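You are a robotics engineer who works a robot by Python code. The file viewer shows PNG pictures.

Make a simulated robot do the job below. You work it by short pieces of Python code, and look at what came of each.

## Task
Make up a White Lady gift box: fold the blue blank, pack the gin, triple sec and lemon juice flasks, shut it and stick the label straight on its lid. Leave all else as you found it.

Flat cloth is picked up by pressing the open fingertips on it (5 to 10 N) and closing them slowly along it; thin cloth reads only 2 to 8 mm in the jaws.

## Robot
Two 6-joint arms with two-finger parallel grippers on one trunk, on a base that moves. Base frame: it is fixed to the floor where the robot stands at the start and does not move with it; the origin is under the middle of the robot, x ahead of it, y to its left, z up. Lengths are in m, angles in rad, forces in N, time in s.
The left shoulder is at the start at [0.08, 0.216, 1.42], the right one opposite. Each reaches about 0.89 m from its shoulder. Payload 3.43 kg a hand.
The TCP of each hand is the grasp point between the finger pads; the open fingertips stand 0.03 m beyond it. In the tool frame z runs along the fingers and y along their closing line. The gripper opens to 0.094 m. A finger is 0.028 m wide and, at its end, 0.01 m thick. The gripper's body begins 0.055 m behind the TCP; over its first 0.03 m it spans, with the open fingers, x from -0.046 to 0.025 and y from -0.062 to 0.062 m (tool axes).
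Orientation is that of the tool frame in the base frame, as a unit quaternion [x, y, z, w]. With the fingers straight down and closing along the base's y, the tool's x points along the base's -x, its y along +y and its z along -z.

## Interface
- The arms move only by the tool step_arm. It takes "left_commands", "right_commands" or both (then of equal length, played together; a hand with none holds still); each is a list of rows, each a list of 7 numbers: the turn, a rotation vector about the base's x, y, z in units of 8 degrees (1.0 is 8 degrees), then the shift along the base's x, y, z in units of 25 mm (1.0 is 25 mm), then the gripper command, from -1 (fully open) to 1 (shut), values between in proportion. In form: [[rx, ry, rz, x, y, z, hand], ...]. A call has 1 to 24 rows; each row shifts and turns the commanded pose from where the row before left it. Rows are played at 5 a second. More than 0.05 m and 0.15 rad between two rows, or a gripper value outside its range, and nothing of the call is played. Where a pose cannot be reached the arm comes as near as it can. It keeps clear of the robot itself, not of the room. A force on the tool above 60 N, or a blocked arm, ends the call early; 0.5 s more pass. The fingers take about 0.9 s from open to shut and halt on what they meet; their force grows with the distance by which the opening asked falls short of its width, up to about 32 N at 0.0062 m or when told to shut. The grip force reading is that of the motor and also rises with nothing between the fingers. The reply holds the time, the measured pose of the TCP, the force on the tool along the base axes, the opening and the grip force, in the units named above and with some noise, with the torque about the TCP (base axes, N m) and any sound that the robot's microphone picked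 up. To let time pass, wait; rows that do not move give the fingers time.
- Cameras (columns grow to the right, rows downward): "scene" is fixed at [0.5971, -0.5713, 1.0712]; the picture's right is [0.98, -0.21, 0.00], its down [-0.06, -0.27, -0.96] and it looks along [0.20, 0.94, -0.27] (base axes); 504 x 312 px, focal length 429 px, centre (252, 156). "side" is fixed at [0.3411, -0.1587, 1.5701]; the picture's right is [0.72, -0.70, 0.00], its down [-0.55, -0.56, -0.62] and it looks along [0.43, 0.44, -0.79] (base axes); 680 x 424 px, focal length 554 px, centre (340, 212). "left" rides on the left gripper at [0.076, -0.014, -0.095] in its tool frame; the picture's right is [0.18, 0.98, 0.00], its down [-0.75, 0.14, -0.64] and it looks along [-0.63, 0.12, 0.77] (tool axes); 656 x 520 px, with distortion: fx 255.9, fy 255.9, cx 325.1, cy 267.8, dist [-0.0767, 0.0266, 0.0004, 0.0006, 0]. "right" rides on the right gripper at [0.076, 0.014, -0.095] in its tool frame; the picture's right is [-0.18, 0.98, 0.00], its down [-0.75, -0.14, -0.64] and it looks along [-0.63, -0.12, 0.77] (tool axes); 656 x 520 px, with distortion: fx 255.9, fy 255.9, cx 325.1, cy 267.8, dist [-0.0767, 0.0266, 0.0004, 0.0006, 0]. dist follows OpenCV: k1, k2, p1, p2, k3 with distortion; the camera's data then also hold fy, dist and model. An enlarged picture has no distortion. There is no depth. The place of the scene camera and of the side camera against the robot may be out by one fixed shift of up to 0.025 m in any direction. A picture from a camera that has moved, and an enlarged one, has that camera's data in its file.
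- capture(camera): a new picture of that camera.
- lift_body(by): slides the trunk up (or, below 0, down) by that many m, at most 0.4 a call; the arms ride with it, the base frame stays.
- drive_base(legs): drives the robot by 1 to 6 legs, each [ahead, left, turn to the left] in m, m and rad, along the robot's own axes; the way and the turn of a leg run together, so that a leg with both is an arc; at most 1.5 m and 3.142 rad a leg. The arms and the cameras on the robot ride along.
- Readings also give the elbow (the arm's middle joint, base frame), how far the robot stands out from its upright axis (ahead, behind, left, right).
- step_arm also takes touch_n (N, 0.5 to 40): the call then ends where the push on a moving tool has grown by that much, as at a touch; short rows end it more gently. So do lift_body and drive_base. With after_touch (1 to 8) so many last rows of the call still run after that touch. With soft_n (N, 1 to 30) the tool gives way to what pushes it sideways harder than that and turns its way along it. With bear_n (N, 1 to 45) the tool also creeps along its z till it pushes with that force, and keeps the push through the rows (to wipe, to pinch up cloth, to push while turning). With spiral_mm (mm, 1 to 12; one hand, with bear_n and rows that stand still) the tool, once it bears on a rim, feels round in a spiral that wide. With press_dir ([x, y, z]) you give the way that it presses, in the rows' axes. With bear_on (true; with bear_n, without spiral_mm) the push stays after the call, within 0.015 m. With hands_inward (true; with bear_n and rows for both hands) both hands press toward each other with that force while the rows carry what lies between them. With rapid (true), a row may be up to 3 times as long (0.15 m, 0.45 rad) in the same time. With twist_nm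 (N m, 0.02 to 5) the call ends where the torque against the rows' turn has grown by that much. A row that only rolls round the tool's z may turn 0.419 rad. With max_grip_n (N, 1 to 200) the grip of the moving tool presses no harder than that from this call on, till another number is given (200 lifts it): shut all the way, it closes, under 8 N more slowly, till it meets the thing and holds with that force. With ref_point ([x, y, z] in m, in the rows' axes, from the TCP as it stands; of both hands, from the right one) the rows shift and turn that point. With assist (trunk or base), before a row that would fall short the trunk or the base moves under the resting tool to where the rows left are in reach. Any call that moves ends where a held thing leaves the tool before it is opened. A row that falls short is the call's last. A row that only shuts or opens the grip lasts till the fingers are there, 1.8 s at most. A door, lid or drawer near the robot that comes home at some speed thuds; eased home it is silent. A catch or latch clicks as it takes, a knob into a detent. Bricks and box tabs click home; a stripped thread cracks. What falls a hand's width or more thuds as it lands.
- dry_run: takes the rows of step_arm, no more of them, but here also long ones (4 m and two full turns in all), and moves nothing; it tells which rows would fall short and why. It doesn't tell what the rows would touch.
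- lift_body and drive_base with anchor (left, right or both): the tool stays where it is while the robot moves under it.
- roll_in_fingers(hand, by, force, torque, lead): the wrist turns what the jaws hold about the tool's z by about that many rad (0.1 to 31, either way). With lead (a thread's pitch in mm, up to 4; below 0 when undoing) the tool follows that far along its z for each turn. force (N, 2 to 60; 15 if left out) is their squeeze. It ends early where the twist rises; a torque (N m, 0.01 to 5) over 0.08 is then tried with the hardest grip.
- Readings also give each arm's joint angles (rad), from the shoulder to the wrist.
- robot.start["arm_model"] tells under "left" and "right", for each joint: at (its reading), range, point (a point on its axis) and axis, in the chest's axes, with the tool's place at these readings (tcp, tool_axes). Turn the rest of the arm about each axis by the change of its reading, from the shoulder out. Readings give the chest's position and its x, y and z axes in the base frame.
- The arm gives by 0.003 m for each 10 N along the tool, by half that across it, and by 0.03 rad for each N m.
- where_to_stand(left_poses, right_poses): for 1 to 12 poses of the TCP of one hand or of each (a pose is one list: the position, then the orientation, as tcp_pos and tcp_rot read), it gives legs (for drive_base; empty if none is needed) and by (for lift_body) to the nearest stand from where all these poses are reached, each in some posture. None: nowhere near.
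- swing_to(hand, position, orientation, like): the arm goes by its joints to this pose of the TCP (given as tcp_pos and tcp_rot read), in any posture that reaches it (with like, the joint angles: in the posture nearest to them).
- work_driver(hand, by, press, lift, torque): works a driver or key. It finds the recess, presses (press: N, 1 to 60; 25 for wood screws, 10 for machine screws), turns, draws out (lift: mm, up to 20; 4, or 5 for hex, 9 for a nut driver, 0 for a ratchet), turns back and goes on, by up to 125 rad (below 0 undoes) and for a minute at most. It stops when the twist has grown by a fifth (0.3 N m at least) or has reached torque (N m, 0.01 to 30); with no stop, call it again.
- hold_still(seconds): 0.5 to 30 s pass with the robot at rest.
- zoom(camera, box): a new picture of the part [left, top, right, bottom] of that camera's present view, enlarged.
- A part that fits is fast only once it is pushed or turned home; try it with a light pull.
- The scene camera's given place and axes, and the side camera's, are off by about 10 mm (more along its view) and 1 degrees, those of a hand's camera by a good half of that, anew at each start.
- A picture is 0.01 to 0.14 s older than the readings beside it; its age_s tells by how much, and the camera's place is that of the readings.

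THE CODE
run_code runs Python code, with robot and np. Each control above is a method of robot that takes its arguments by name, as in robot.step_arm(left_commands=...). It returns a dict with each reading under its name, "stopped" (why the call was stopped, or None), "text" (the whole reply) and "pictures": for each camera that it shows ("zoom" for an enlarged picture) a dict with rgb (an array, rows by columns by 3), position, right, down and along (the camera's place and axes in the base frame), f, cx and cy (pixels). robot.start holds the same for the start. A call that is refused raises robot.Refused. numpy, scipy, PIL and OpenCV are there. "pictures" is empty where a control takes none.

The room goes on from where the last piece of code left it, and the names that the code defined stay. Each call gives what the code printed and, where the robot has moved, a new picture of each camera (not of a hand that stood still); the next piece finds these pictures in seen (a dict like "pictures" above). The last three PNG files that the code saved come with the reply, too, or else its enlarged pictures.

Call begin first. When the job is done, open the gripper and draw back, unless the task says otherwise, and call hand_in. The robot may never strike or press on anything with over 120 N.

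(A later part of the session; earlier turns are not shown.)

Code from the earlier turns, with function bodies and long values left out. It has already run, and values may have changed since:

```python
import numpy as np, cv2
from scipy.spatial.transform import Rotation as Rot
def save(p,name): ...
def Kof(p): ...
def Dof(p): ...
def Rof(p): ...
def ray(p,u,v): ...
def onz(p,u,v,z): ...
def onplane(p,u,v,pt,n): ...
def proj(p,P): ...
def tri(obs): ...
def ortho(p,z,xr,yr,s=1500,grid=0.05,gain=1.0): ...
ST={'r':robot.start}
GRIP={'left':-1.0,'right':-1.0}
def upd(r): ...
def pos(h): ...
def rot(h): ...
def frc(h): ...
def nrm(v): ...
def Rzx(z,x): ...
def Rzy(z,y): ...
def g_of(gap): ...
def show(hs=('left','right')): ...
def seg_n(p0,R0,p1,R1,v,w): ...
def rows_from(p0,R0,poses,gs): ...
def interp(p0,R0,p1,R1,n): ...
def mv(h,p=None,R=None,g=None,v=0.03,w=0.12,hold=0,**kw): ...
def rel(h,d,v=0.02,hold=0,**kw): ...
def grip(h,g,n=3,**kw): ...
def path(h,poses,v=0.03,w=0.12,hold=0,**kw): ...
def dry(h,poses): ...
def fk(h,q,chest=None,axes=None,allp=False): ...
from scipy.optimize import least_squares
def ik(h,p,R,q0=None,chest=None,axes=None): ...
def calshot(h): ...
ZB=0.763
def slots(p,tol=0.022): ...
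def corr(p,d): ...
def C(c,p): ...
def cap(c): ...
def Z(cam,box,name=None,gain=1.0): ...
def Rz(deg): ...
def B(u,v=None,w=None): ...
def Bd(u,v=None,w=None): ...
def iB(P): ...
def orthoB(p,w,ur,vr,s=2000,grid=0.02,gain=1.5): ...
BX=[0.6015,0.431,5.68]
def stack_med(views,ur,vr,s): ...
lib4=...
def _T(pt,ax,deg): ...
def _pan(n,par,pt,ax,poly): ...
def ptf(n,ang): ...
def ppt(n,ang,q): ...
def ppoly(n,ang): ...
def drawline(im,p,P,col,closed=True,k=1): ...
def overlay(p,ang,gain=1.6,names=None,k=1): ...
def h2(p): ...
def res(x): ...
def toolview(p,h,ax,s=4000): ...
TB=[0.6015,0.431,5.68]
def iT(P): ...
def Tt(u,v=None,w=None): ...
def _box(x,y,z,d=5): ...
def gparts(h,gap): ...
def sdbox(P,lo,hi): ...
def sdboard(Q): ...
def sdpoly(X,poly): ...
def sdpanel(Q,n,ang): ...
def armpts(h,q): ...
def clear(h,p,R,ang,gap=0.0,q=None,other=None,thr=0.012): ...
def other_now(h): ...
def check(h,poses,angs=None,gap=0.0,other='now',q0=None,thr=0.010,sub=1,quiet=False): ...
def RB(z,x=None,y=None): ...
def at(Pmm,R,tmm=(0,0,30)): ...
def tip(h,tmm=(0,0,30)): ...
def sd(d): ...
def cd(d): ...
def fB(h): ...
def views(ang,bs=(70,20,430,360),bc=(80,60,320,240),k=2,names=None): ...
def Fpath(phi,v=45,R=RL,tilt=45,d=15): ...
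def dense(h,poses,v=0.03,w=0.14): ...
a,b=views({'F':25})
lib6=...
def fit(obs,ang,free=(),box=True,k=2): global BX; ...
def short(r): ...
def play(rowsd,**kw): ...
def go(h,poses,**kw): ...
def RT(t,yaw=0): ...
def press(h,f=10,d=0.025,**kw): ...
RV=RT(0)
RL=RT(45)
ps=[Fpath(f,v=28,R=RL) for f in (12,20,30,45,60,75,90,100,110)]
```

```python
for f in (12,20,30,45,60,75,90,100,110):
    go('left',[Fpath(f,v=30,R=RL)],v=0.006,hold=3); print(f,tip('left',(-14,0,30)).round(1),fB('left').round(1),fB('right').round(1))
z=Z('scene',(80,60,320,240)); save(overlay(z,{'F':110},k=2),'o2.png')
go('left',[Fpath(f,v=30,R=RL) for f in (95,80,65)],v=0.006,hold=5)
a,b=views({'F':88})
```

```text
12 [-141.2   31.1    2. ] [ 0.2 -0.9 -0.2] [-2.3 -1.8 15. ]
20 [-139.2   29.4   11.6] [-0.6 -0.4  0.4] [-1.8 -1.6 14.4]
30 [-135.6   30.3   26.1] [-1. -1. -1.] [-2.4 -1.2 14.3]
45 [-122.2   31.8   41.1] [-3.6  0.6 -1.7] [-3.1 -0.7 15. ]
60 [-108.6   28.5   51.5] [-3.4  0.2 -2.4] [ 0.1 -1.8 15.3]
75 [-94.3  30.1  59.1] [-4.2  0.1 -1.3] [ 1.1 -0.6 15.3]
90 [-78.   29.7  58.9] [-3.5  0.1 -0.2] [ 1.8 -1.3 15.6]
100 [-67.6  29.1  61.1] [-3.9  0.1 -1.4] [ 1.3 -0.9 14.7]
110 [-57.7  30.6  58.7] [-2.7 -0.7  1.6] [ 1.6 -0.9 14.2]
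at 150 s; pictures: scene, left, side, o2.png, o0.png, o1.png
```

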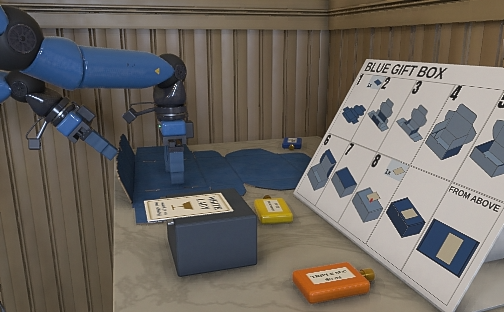

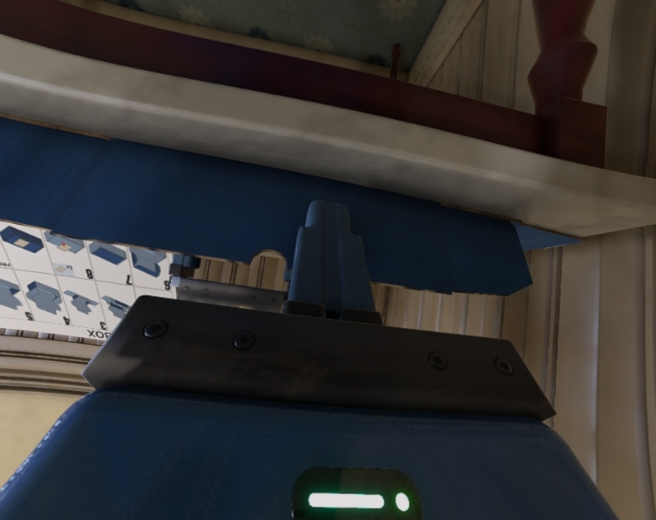

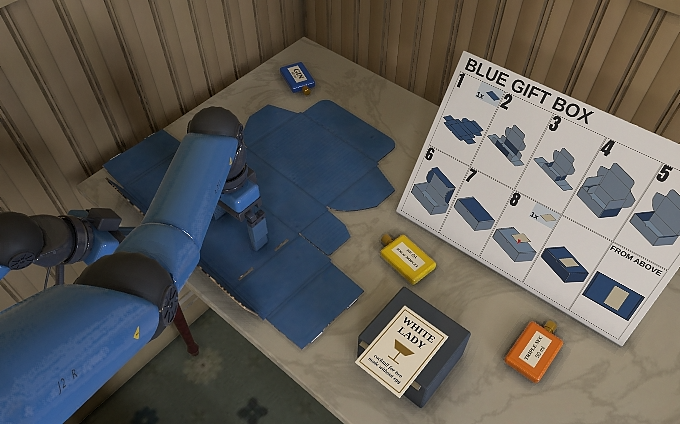

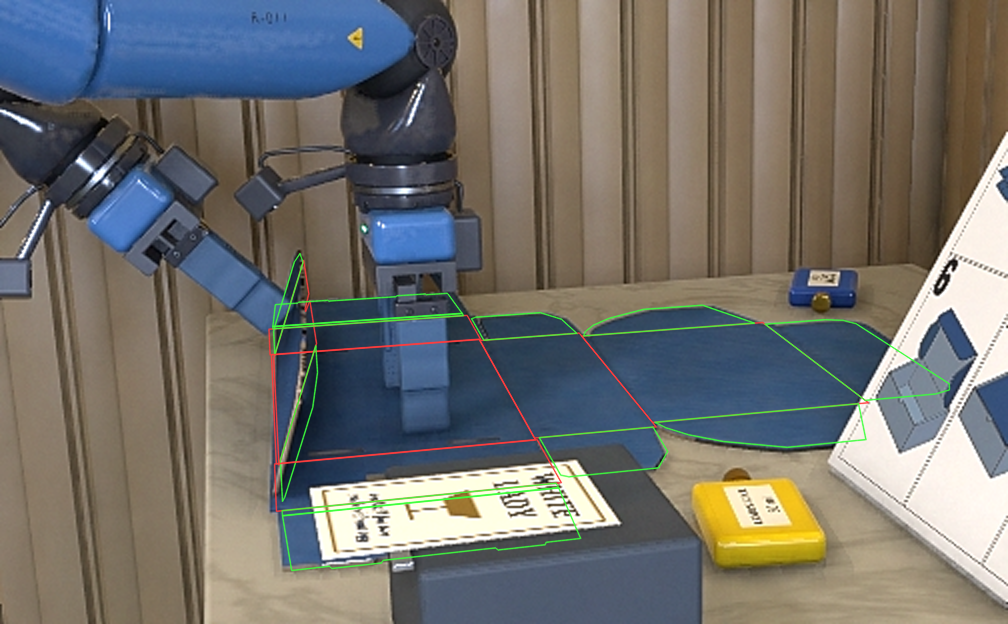

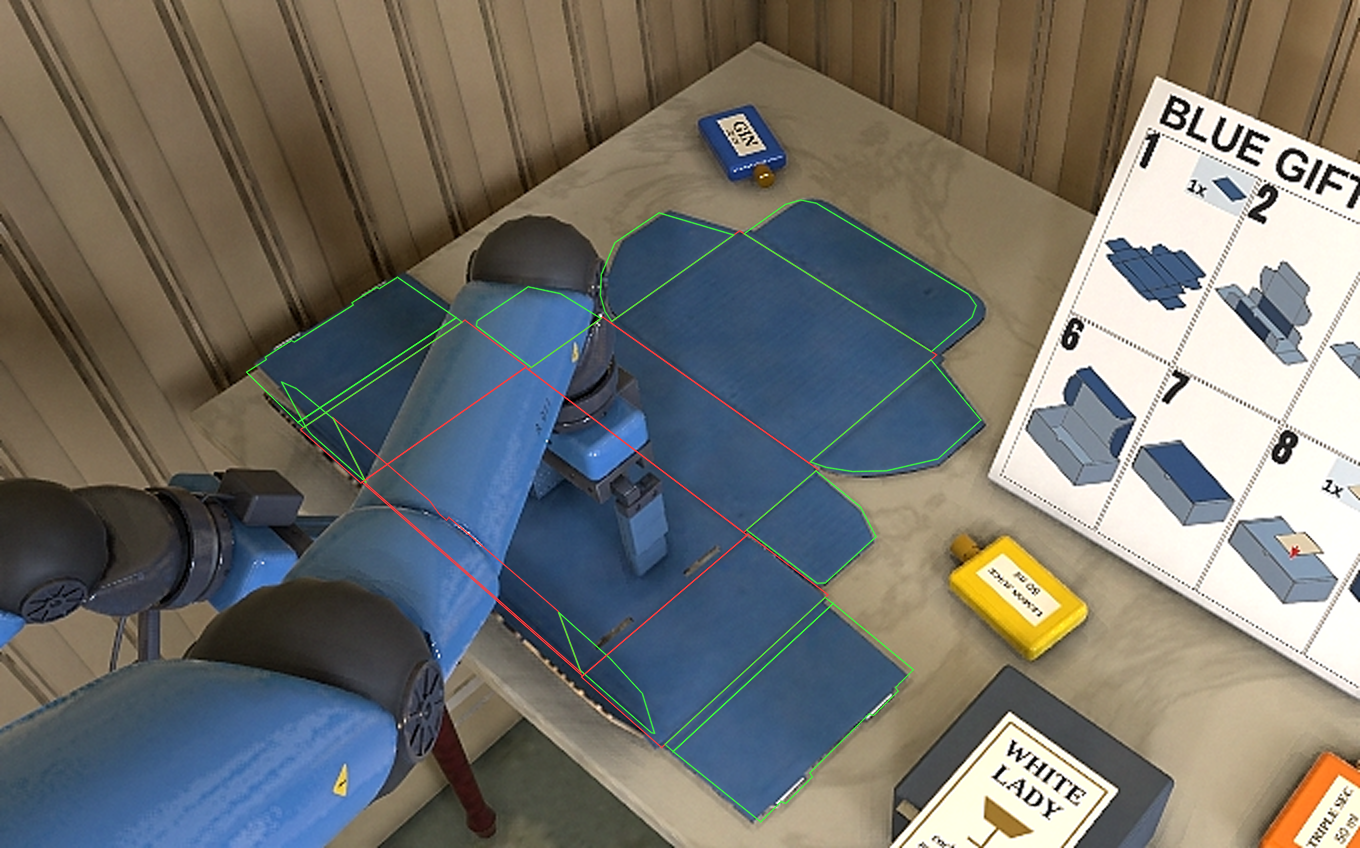

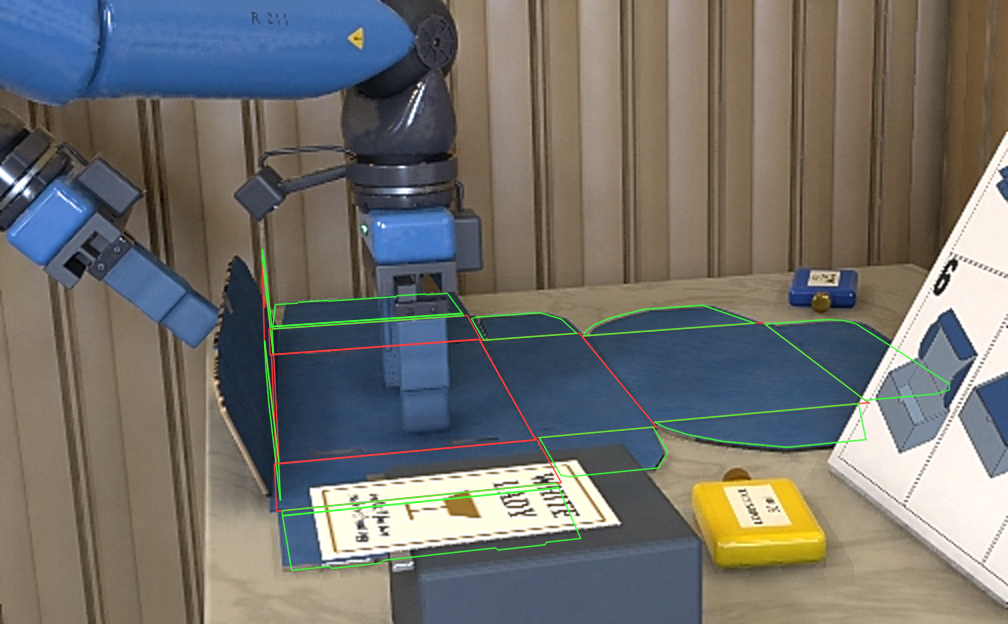

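```python
go('left',[Fpath(f,v=30,R=RL) for f in (50,)]+[at([-150,30,35],RL,(-14,0,30))],v=0.006,hold=2)
z1=Z('scene',(90,110,200,230))
upd(robot.hold_still(seconds=10))
z2=Z('scene',(90,110,200,230))
def fan(z,base,n,vals,names,gain=1.8,k=2):
    im=np.clip(z['rgb'].astype(float)*gain,0,255).astype(np.uint8).copy(); im=cv2.resize(im,None,fx=k,fy=k,interpolation=cv2.INTER_CUBIC)
    for v in vals:
        A=dict(base); A[n]=v
        for nm,q in names:
            uv=proj(z,B(ppt(nm,A,[q[0]/1000,q[1]/1000,0])))[0]*k+(k-1)/2
            cv2.circle(im,(int(uv[0]),int(uv[1])),2,(255,60,60),-1); cv2.putText(im,str(v),(int(uv[0])-8,int(uv[1])-6),0,0.35,(255,255,0),1)
    return im
pts=[('eFL',(-137,191)),('eFR',(-137,-191))]
save(np.hstack([fan(z,{},'F',range(30,130,10),pts) for z in (z1,z2)]),'o0.png')
```

```text
at 162 s; pictures: scene, left, side
```

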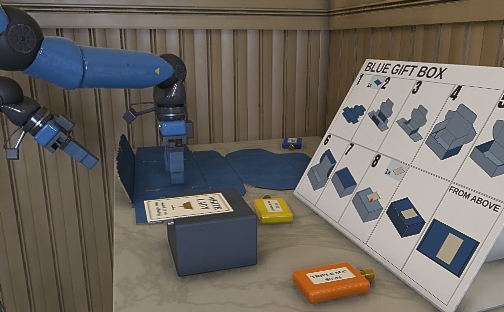

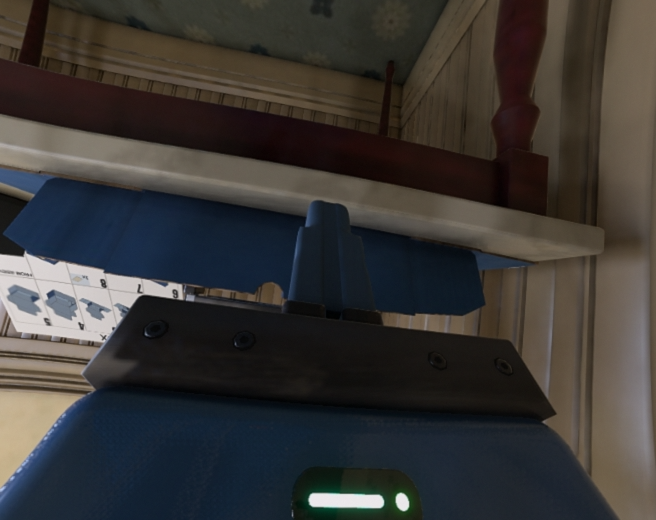

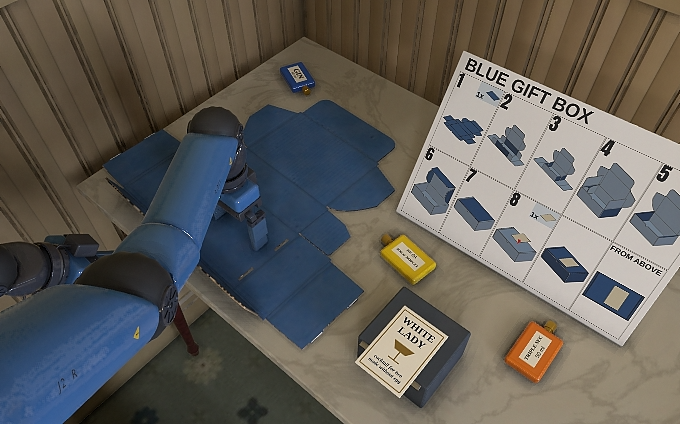

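View /workdir/runs/start0/o0.png

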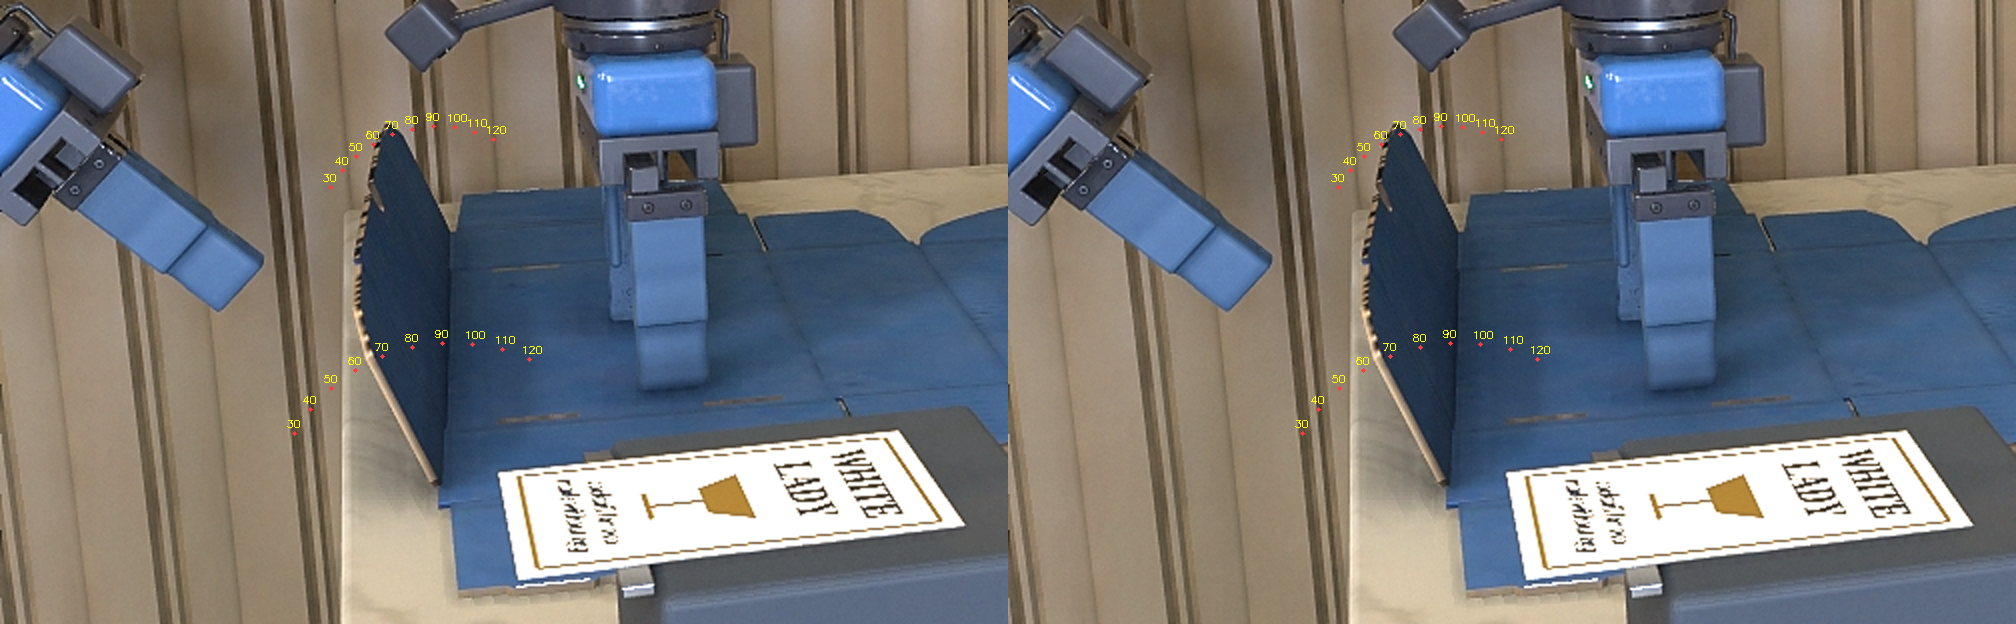

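```python
def meanF(h,t=2):
    upd(robot.hold_still(seconds=t)); return fB(h).round(2)
print('free',meanF('left',3))
go('left',[Fpath(f,v=30,R=RL) for f in (55,70,80)],v=0.006); print(80,meanF('left'))
go('left',[Fpath(f,v=30,R=RL) for f in (90,)],v=0.006); print(90,meanF('left'))
go('left',[Fpath(f,v=30,R=RL) for f in (100,)],v=0.006); print(100,meanF('left'))
go('left',[Fpath(f,v=30,R=RL) for f in (110,)],v=0.006); 
z1=Z('scene',(90,110,200,230))
for i in range(5): print(110,meanF('left',3))
go('left',[Fpath(f,v=30,R=RL) for f in (95,80,65,55)],v=0.006,hold=3)
z2=Z('scene',(90,110,200,230))
save(fan(z1,{},'F',range(30,130,10),pts),'o0.png');save(fan(z2,{},'F',range(30,130,10),pts),'o1.png')
```

```text
free [-0.46  0.63  0.4 ]
80 [ 0.06 -0.61  0.3 ]
90 [-1.8   0.13  0.3 ]
100 [-3.13 -0.28 -0.1 ]
110 [-2.16  0.65  1.9 ]
110 [-1.77  0.43  2.8 ]
110 [-2.34  0.87  2.4 ]
110 [-1.49  0.21  1.8 ]
110 [-2.89  0.3   2.2 ]
at 195 s; pictures: scene, left, side, o0.png, o1.png
```

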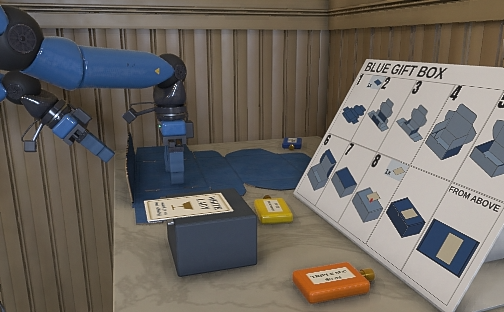

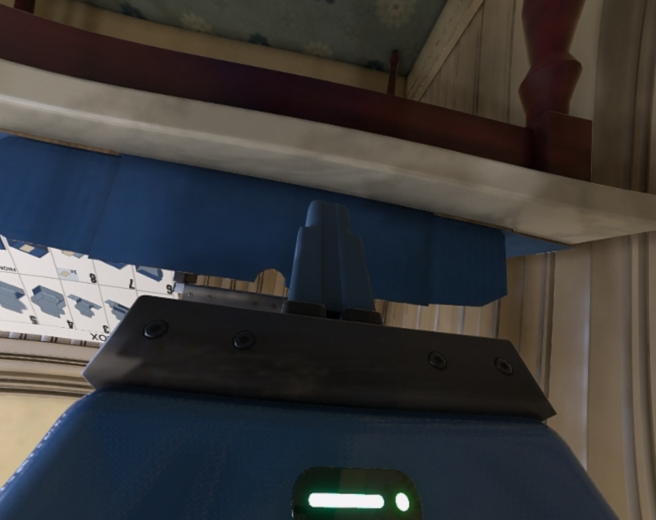

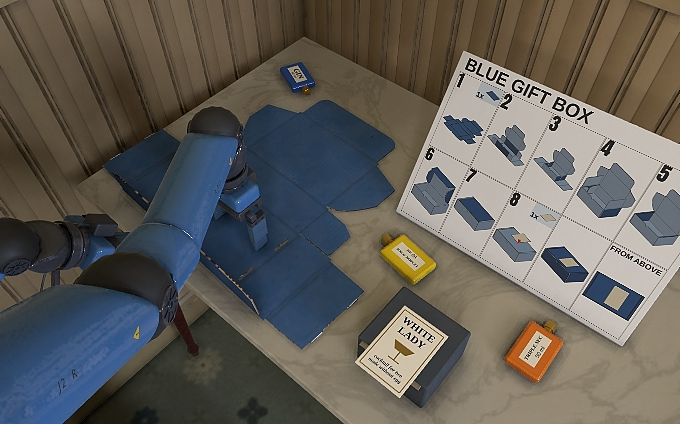

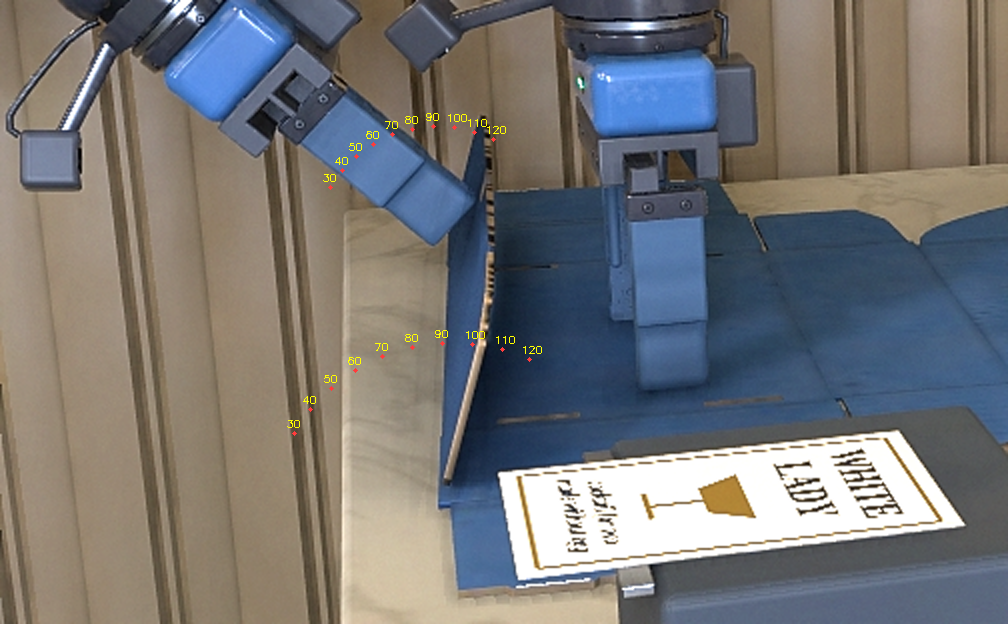

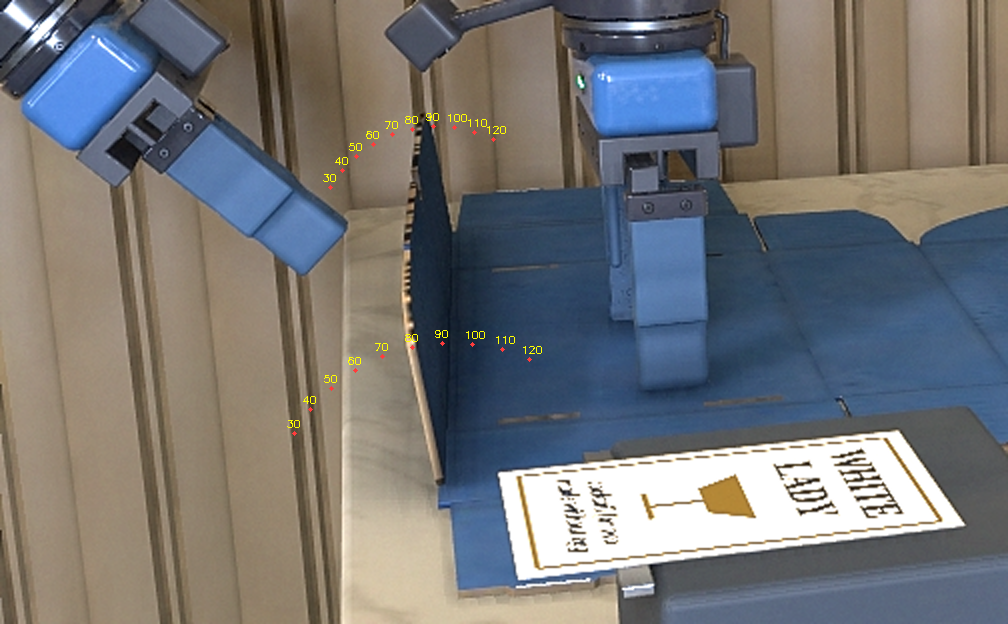

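```python
go('left',[Fpath(f,v=30,R=RL) for f in (70,85,100,114)],v=0.006)
upd(robot.hold_still(seconds=12))
go('left',[Fpath(f,v=30,R=RL) for f in (100,85,70,60)],v=0.006,hold=3)
z2=Z('scene',(90,110,200,230))
save(fan(z2,{},'F',range(30,130,10),[('F',(-154,-118.5)),('eFR',(-137,-191))]),'o1.png')
```

```text
at 212 s; pictures: scene, left, side, o1.png
```

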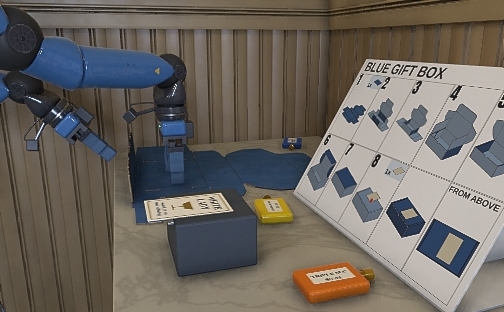

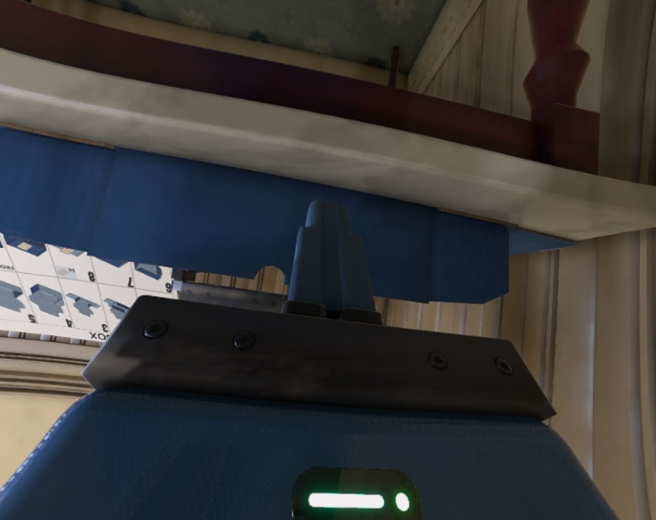

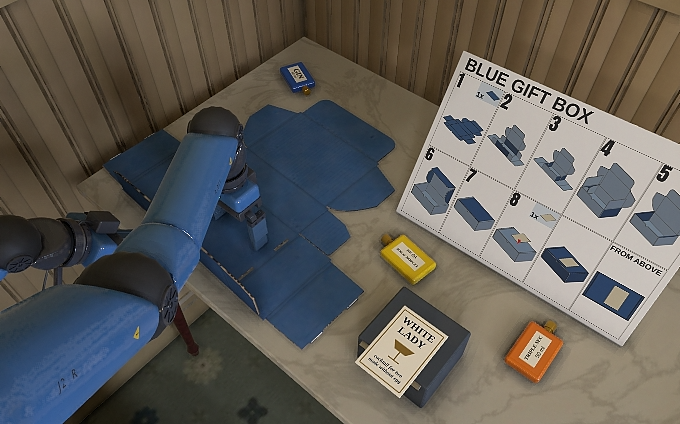

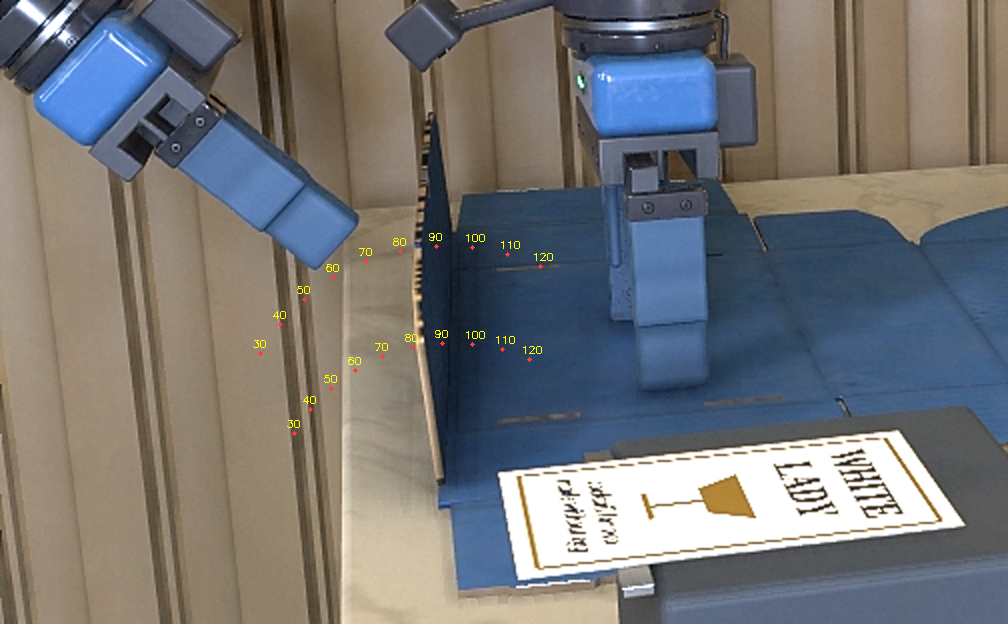

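```python
lib4=lib4.replace('HZ=-1.5','HZ=0.0'); open('lib4.py','w').write(lib4); exec(lib4)
ANG={'F':87}
ps=[at([-135,40,110],RT(40)),at([-110,170,150],RT(35))]
check('left',ps,ANG); go('left',ps,hold=1)
def drag(h,duvw,dyaw=0,f=6,n=12):
    d=Rz(TB[2]).apply(np.array(duvw,float)/1000)
    rows=[[0,0,0,0,0,0,GRIP[h]]]*3+[[0,0,dyaw/8/n]+[float(x) for x in d/n/0.025]+[GRIP[h]]]*n+[[0,0,0,0,0,0,GRIP[h]]]*2
    p0,R0_=pos(h),rot(h)
    r=play({h:rows},bear_n=f)
    dR=(rot(h)*R0_.inv()).as_rotvec()[2]
    c=Rot.from_rotvec([0,0,dR]).apply(np.array([BX[0],BX[1],p0[2]])-p0)+pos(h)
    BX[0],BX[1],BX[2]=c[0],c[1],BX[2]+np.degrees(dR); print('BX',BX)
    return r
drag('right',[-68,-8,0],1.7,f=6); show(['right'])
rel('right',[0,0,0.02],hold=1)
a,b=views(ANG,bs=(50,40,410,380),bc=(60,60,300,240))
```

```text
0 B [-154.   40.  133.] err 0.000 [-0.13 -0.48  2.41 -0.08 -1.24  0.12] {}
1 B [-127.  170.  175.] err 0.000 [ 0.46 -0.21  2.39  0.26 -1.62 -0.38] {}
BX [np.float64(0.537443067461925), np.float64(0.41783357720345626), np.float64(5.74856890648158)]
right p [0.5538 0.3832 0.7935] z [ 0.  0. -1.] x [-0.99 -0.13 -0.  ] F [3.3 1.1 6.6] gap 0.0935 gf 0.0 q [-0.67  0.46  0.    1.19  0.   -1.66  0.62]
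t 218.2 stopped None ["right joints allow a turn about the tool's z of: [2.269, -3.491]"]
at 219 s; pictures: scene, right, left, side, o0.png, o1.png
```

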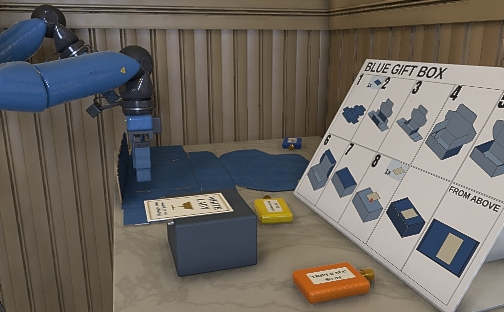

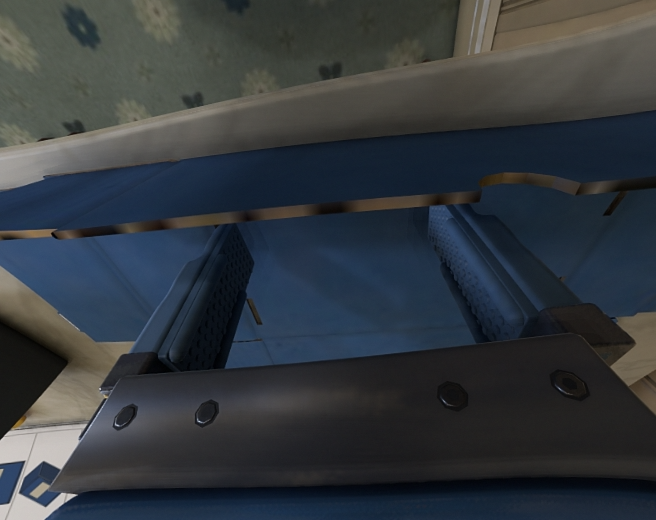

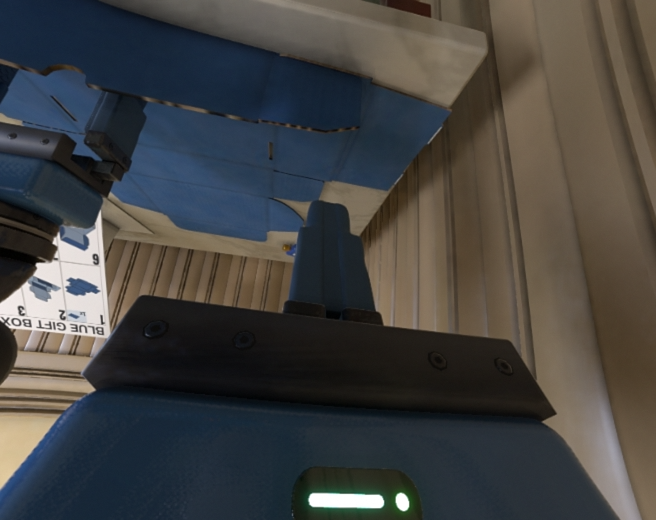

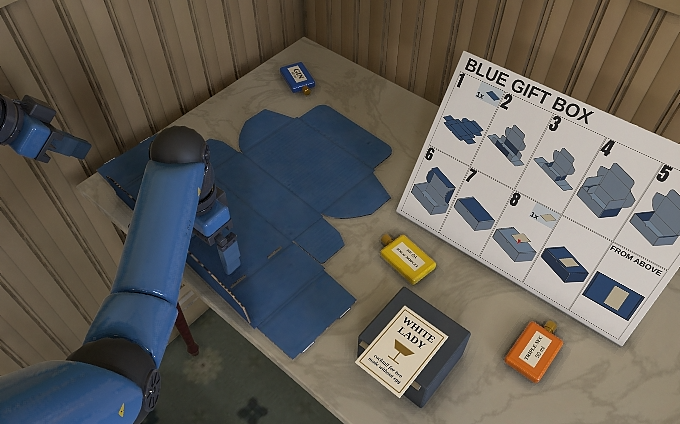

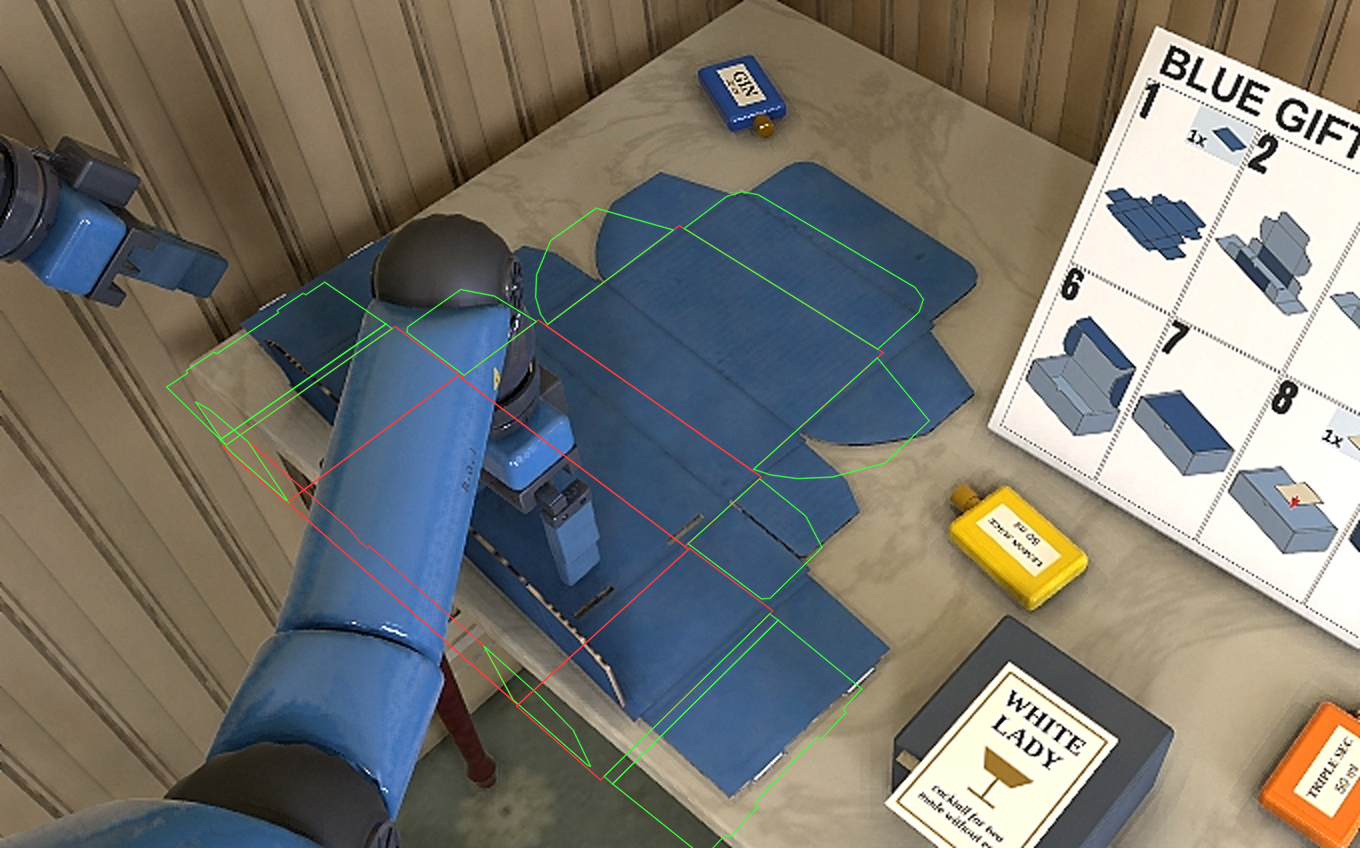

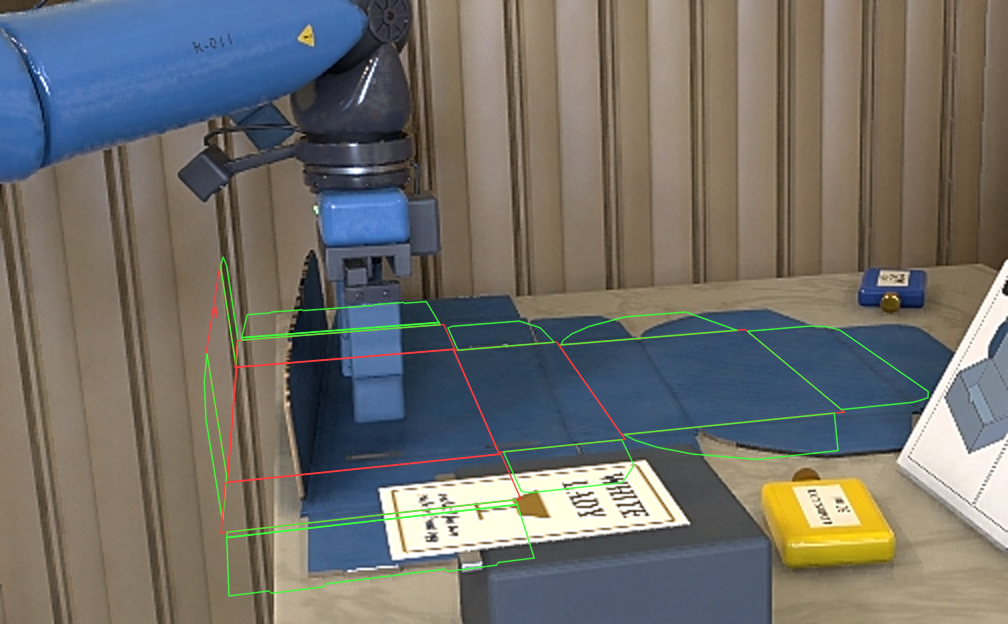

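```python
ANG=fit([(a,'IL',(-72,281),(242,325)),(a,'IR',(-72,-281),(730,795)),(a,'IR',(72,-281),(888,649)),(a,'wR',(272,-178),(974,393)),(a,'wL',(272,178),(660,173)),(a,'base',(-41,-115),(594,602)),(a,'base',(41,-115),(686,529)),
 (b,'F',(-154,-118.5),(291,366))],{'F':87},free=['F'])
RTab=Rzx([0,0,-1],Rz(TB[2]).apply([-1,0,0]))
ps=[at([-30,-5,20],RTab),at([-45,-5,5],RTab)]
check('right',ps,ANG,gap=0.094)
go('right',ps,hold=1)
p=iT(pos('right')); print(p)
ps=[(Tt(-0.127,p[1],0.035),RTab)]
dry('right',ps)
go('right',ps,v=0.006,hold=2); show(['right'])
BX[:]=[*Tt(-0.064,p[1]+0.005,0)[:2],5.68]
go('right',[(Tt(-0.09,p[1],0.05),RTab)],hold=1)
a,b=views(ANG,bs=(50,40,410,380),bc=(60,60,300,240))
```

```text
BX [0.5911 0.4314 1.9135] in table [-10.3   1.4   0. ] {'F': 85.7} res [ 0.9  1.6  2.   0.1  0.2  0.1  0.1 14.1]
0 B [-30.  -5.  50.] err 0.000 [-0.72  0.58  1.06 -0.   -1.64  0.7 ] {}
1 B [-45.  -5.  35.] err 0.000 [-0.74  0.55  1.07 -0.   -1.62  0.72] {'fing:table': 8, 'fing:base': 5}
[-0.0556  0.0015  0.0358]
every row is in reach
right p [0.4764 0.419  0.796 ] z [ 0.006  0.    -1.   ] x [-1.   -0.09 -0.01] F [ 1.5 -0.6  0.7] gap 0.0936 gf 0.0 q [-0.84  0.38  0.    1.34 -0.   -1.71  0.82]
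t 222.9 stopped None ["right joints allow a turn about the tool's z of: [2.094, -3.665]"]
at 224 s; pictures: scene, right, side, o0.png, o1.png
```

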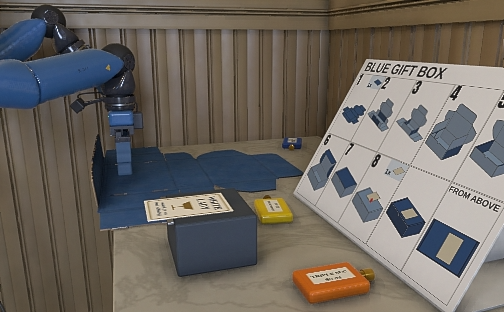

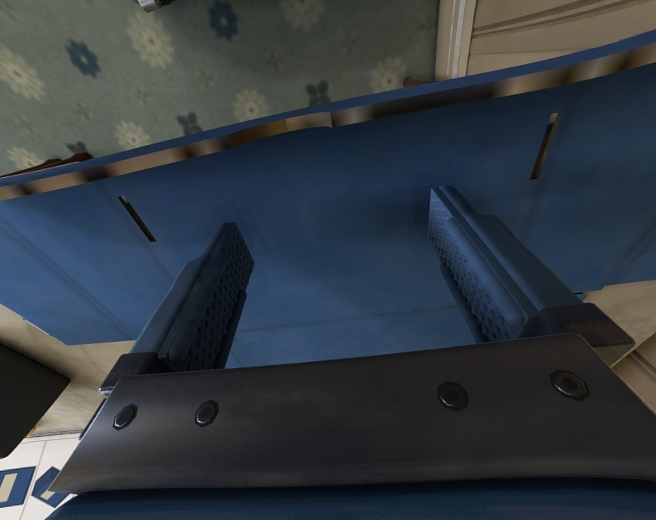

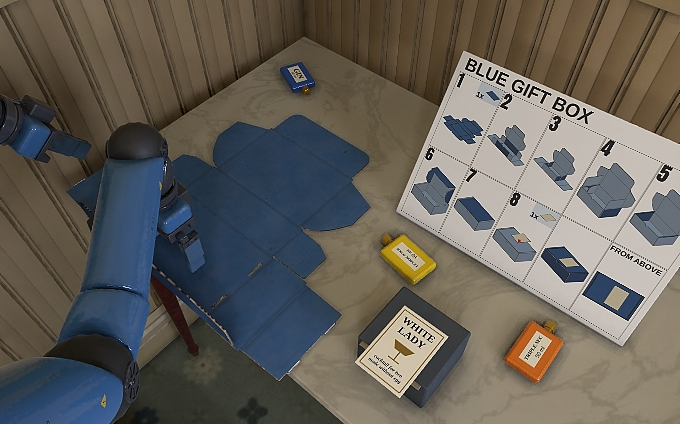

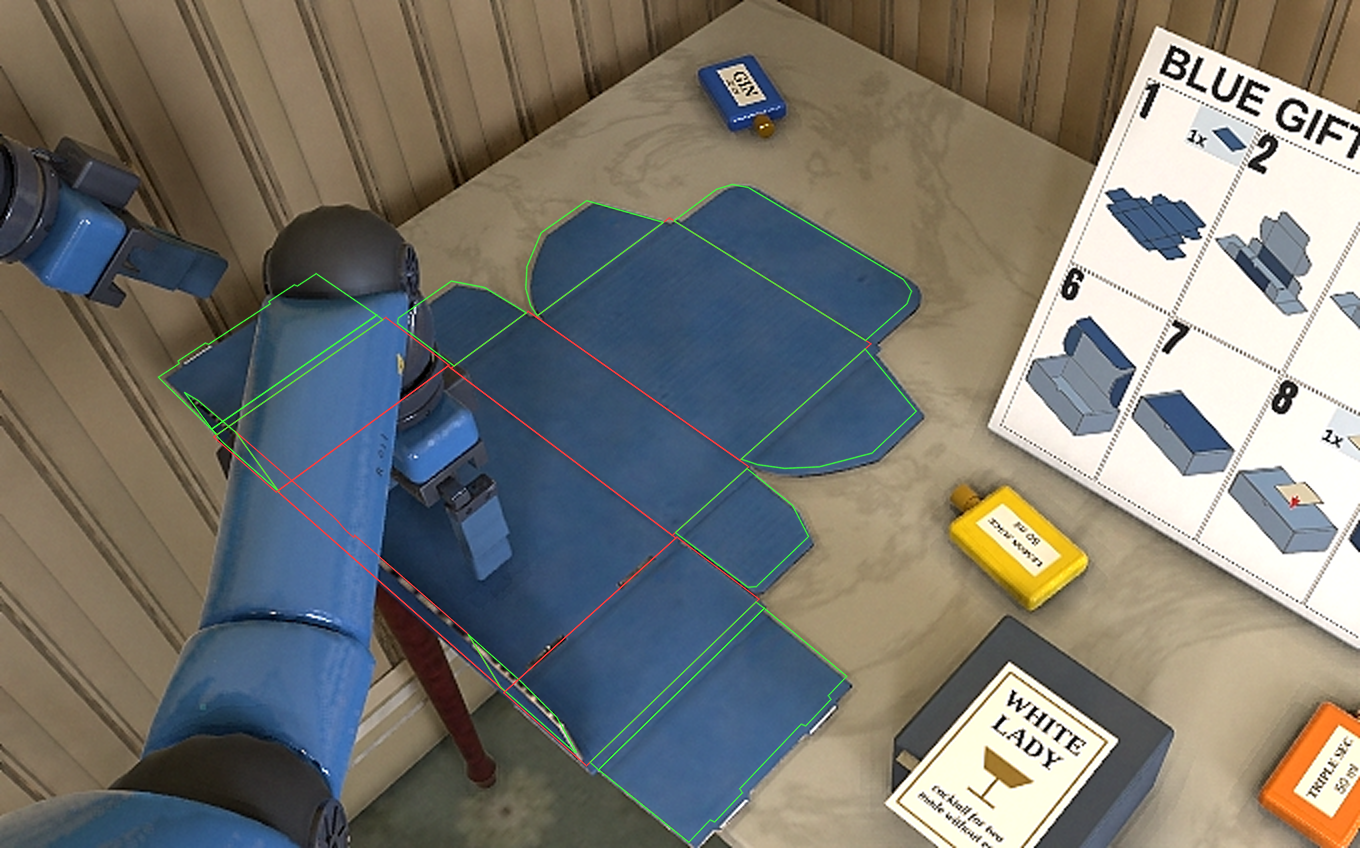

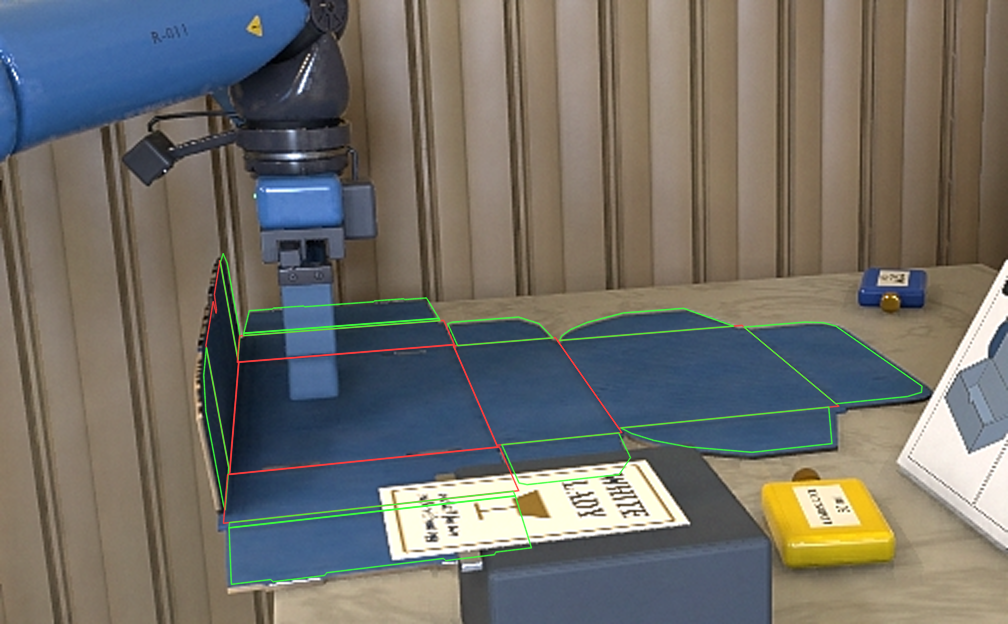

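```python
ANG=fit([(a,'IL',(-72,281),(163,380)),(a,'IR',(-72,-281),(692,847)),(a,'IR',(72,-281),(852,684)),(a,'wR',(272,-178),(923,416)),(a,'wL',(272,178),(594,204)),(a,'base',(-41,-115),(549,650)),(a,'base',(41,-115),(636,572)),(a,'eKR',(137,-191),(814,541)),
 (b,'eFR',(-137,-191),(201,420))],{'F':87},free=['F'])
def roll_u(R,deg): return Rot.from_rotvec(Bd(np.radians(deg),0,0))*R
ps=[at([-10,-5,110],RT(10)),at([60,-130,110],RT(25)),at([150,-150,110],RT(25))]
check('right',ps,ANG,gap=0.094); go('right',ps,hold=1)
upd(robot.lift_body(by=-0.06)); show(); print(ST['r']['chest position'])
RW=roll_u(RT(25),3)
pw=[at([240,-184,20],RW,(14,-47,30)),at([240,-184,-2],RW,(14,-47,30))]
qr=check('right',pw,ANG,gap=0.094)
pl=[at([-50,120,120],RT(35)),at([5,35,100],RT(25)),at([-5,35,8],RT(20),(14,0,30))]
check('left',pl,ANG,gap=0.094,other=('right',*pw[-1],0.094,qr))
```

```text
BX [0.5381 0.4255 5.3901] in table [-63.7   0.8   0. ] {'F': 84.3} res [0.5 0.9 0.8 0.1 0.5 2.  0.6 0.3 2.6]
0 B [-15.  -5. 140.] err 0.000 [-0.81  0.45  1.56 -0.13 -1.88  0.75] {}
1 B [  47. -130.  137.] err 0.000 [-0.58  0.25  1.8  -0.23 -1.67  0.5 ] {}
2 B [ 137. -150.  137.] err 0.000 [-0.45  0.43  1.53 -0.18 -1.56  0.4 ] {}
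left p [0.4693 0.5945 0.8782] z [ 0.567  0.048 -0.822] x [-0.82 -0.06 -0.57] F [ 0.4  0.3 -0.3] gap 0.0 gf 25.4 q [ 0.45 -0.21  0.    2.39  0.25 -1.61 -0.37]
right p [0.6897 0.2874 0.8394] z [ 0.422  0.037 -0.906] x [-0.9  -0.08 -0.42] F [-0.4  0.1 -0.4] gap 0.0936 gf 0.1 q [-0.45  0.43  0.    1.52 -0.18 -1.55  0.4 ]
t 228.3 stopped None []
[0.0811, 0.2414, 1.2569]
0 B [ 240. -139.   56.] err 0.000 [-0.38  0.72  0.94 -0.11 -1.24  0.39] {}
1 B [ 240. -139.   34.] err 0.000 [-0.38  0.73  0.87 -0.12 -1.17  0.4 ] {'fing:table': 0, 'fing:lid': 3, 'fing:wR': 6}
0 B [-67. 120. 145.] err 0.000 [ 0.24 -0.26  2.53  0.13 -1.68 -0.17] {}
1 B [ -8.  35. 127.] err 0.000 [-0.12 -0.01  2.3  -0.06 -1.86  0.1 ] {}
2 B [-2. 35. 41.] err 0.000 [-0.11 -0.06  2.07 -0.04 -1.67  0.11] {'fing:base': 8}
at 228 s; pictures: scene, right, left, side
```

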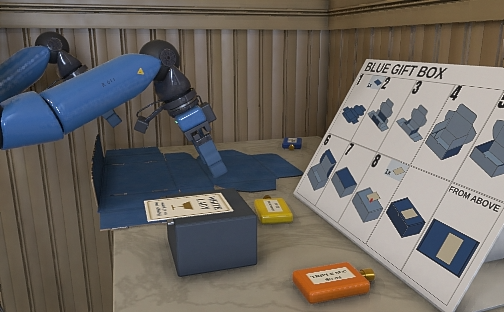

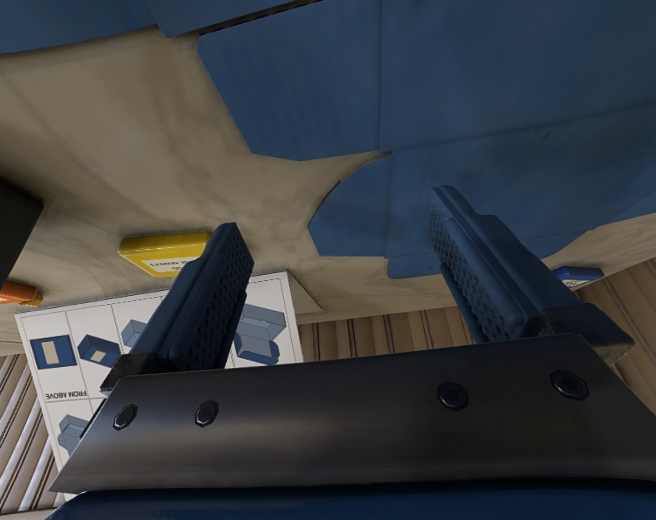

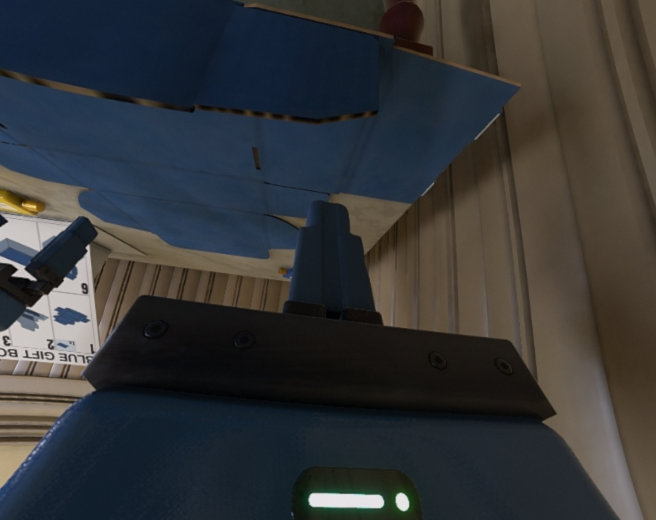

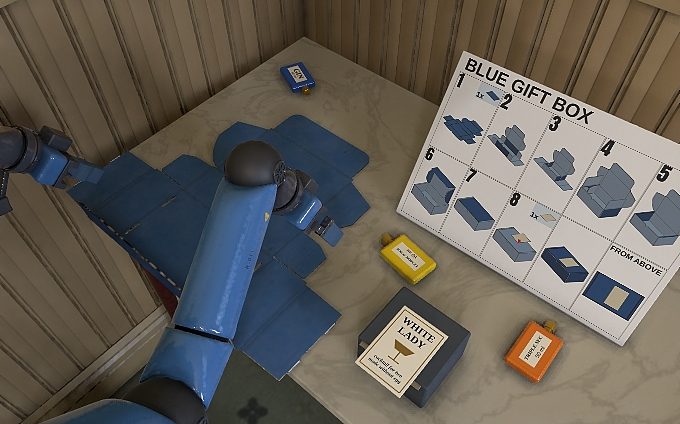

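```python
def press(h,f=10,d=0.025):
    r=rel(h,[0,0,-d],v=0.002,touch_n=3)
    if not r['stopped']: raise RuntimeError('no touch')
    return play({h:[[0,0,0,0,0,0,GRIP[h]]]*5},bear_n=f,bear_on=True,press_dir=[0,0,-1])
GRIP['left']=-1
pl=[at([-50,120,110],RT(35)),at([5,35,100],RT(25)),at([-5,35,8],RT(20),(14,0,30))]
go('left',pl,hold=1); press('left',20); show(['left']); print(ST['r']['left_ft_torque'],tip('left',(14,0,30)))
go('right',[pw[0],at([240,-184,6],RW,(14,-47,30))],hold=1)
rel('right',[0,0,-0.015],v=0.001,touch_n=2); print(tip('right',(14,-47,30)),fB('right'))
z=Z('right',(150,150,330,290),'o0.png',1.5)
z=Z('scene',(200,130,300,205),'o1.png',1.5)
```

```text
STOP: stopped in row 7 (left hand): the force on the tool changed by as much as was asked; the commanded pose now lies on the row's line, as far along as th
left p [0.5309 0.4594 0.7954] z [ 0.353  0.035 -0.935] x [-0.93 -0.09 -0.35] F [-2.6  1.  20.5] gap 0.0934 gf 0.1 q [-0.11 -0.07  0.    2.05 -0.04 -1.62  0.11]
t 234.4 stopped None ["left joints allow a turn about the tool's z of: [2.967, -2.793]"]
[-0.02, 0.11, 0.0] [-6.4014 34.4595 -0.6144]
STOP: stopped in row 12 (right hand): the force on the tool changed by as much as was asked; the commanded pose now lies on the row's line, as far along as 
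[ 240.7684 -185.1432   -2.9016] [-0.2367 -0.3794  0.2   ]
at 240 s; pictures: scene, right, left, side, o0.png, o1.png
```

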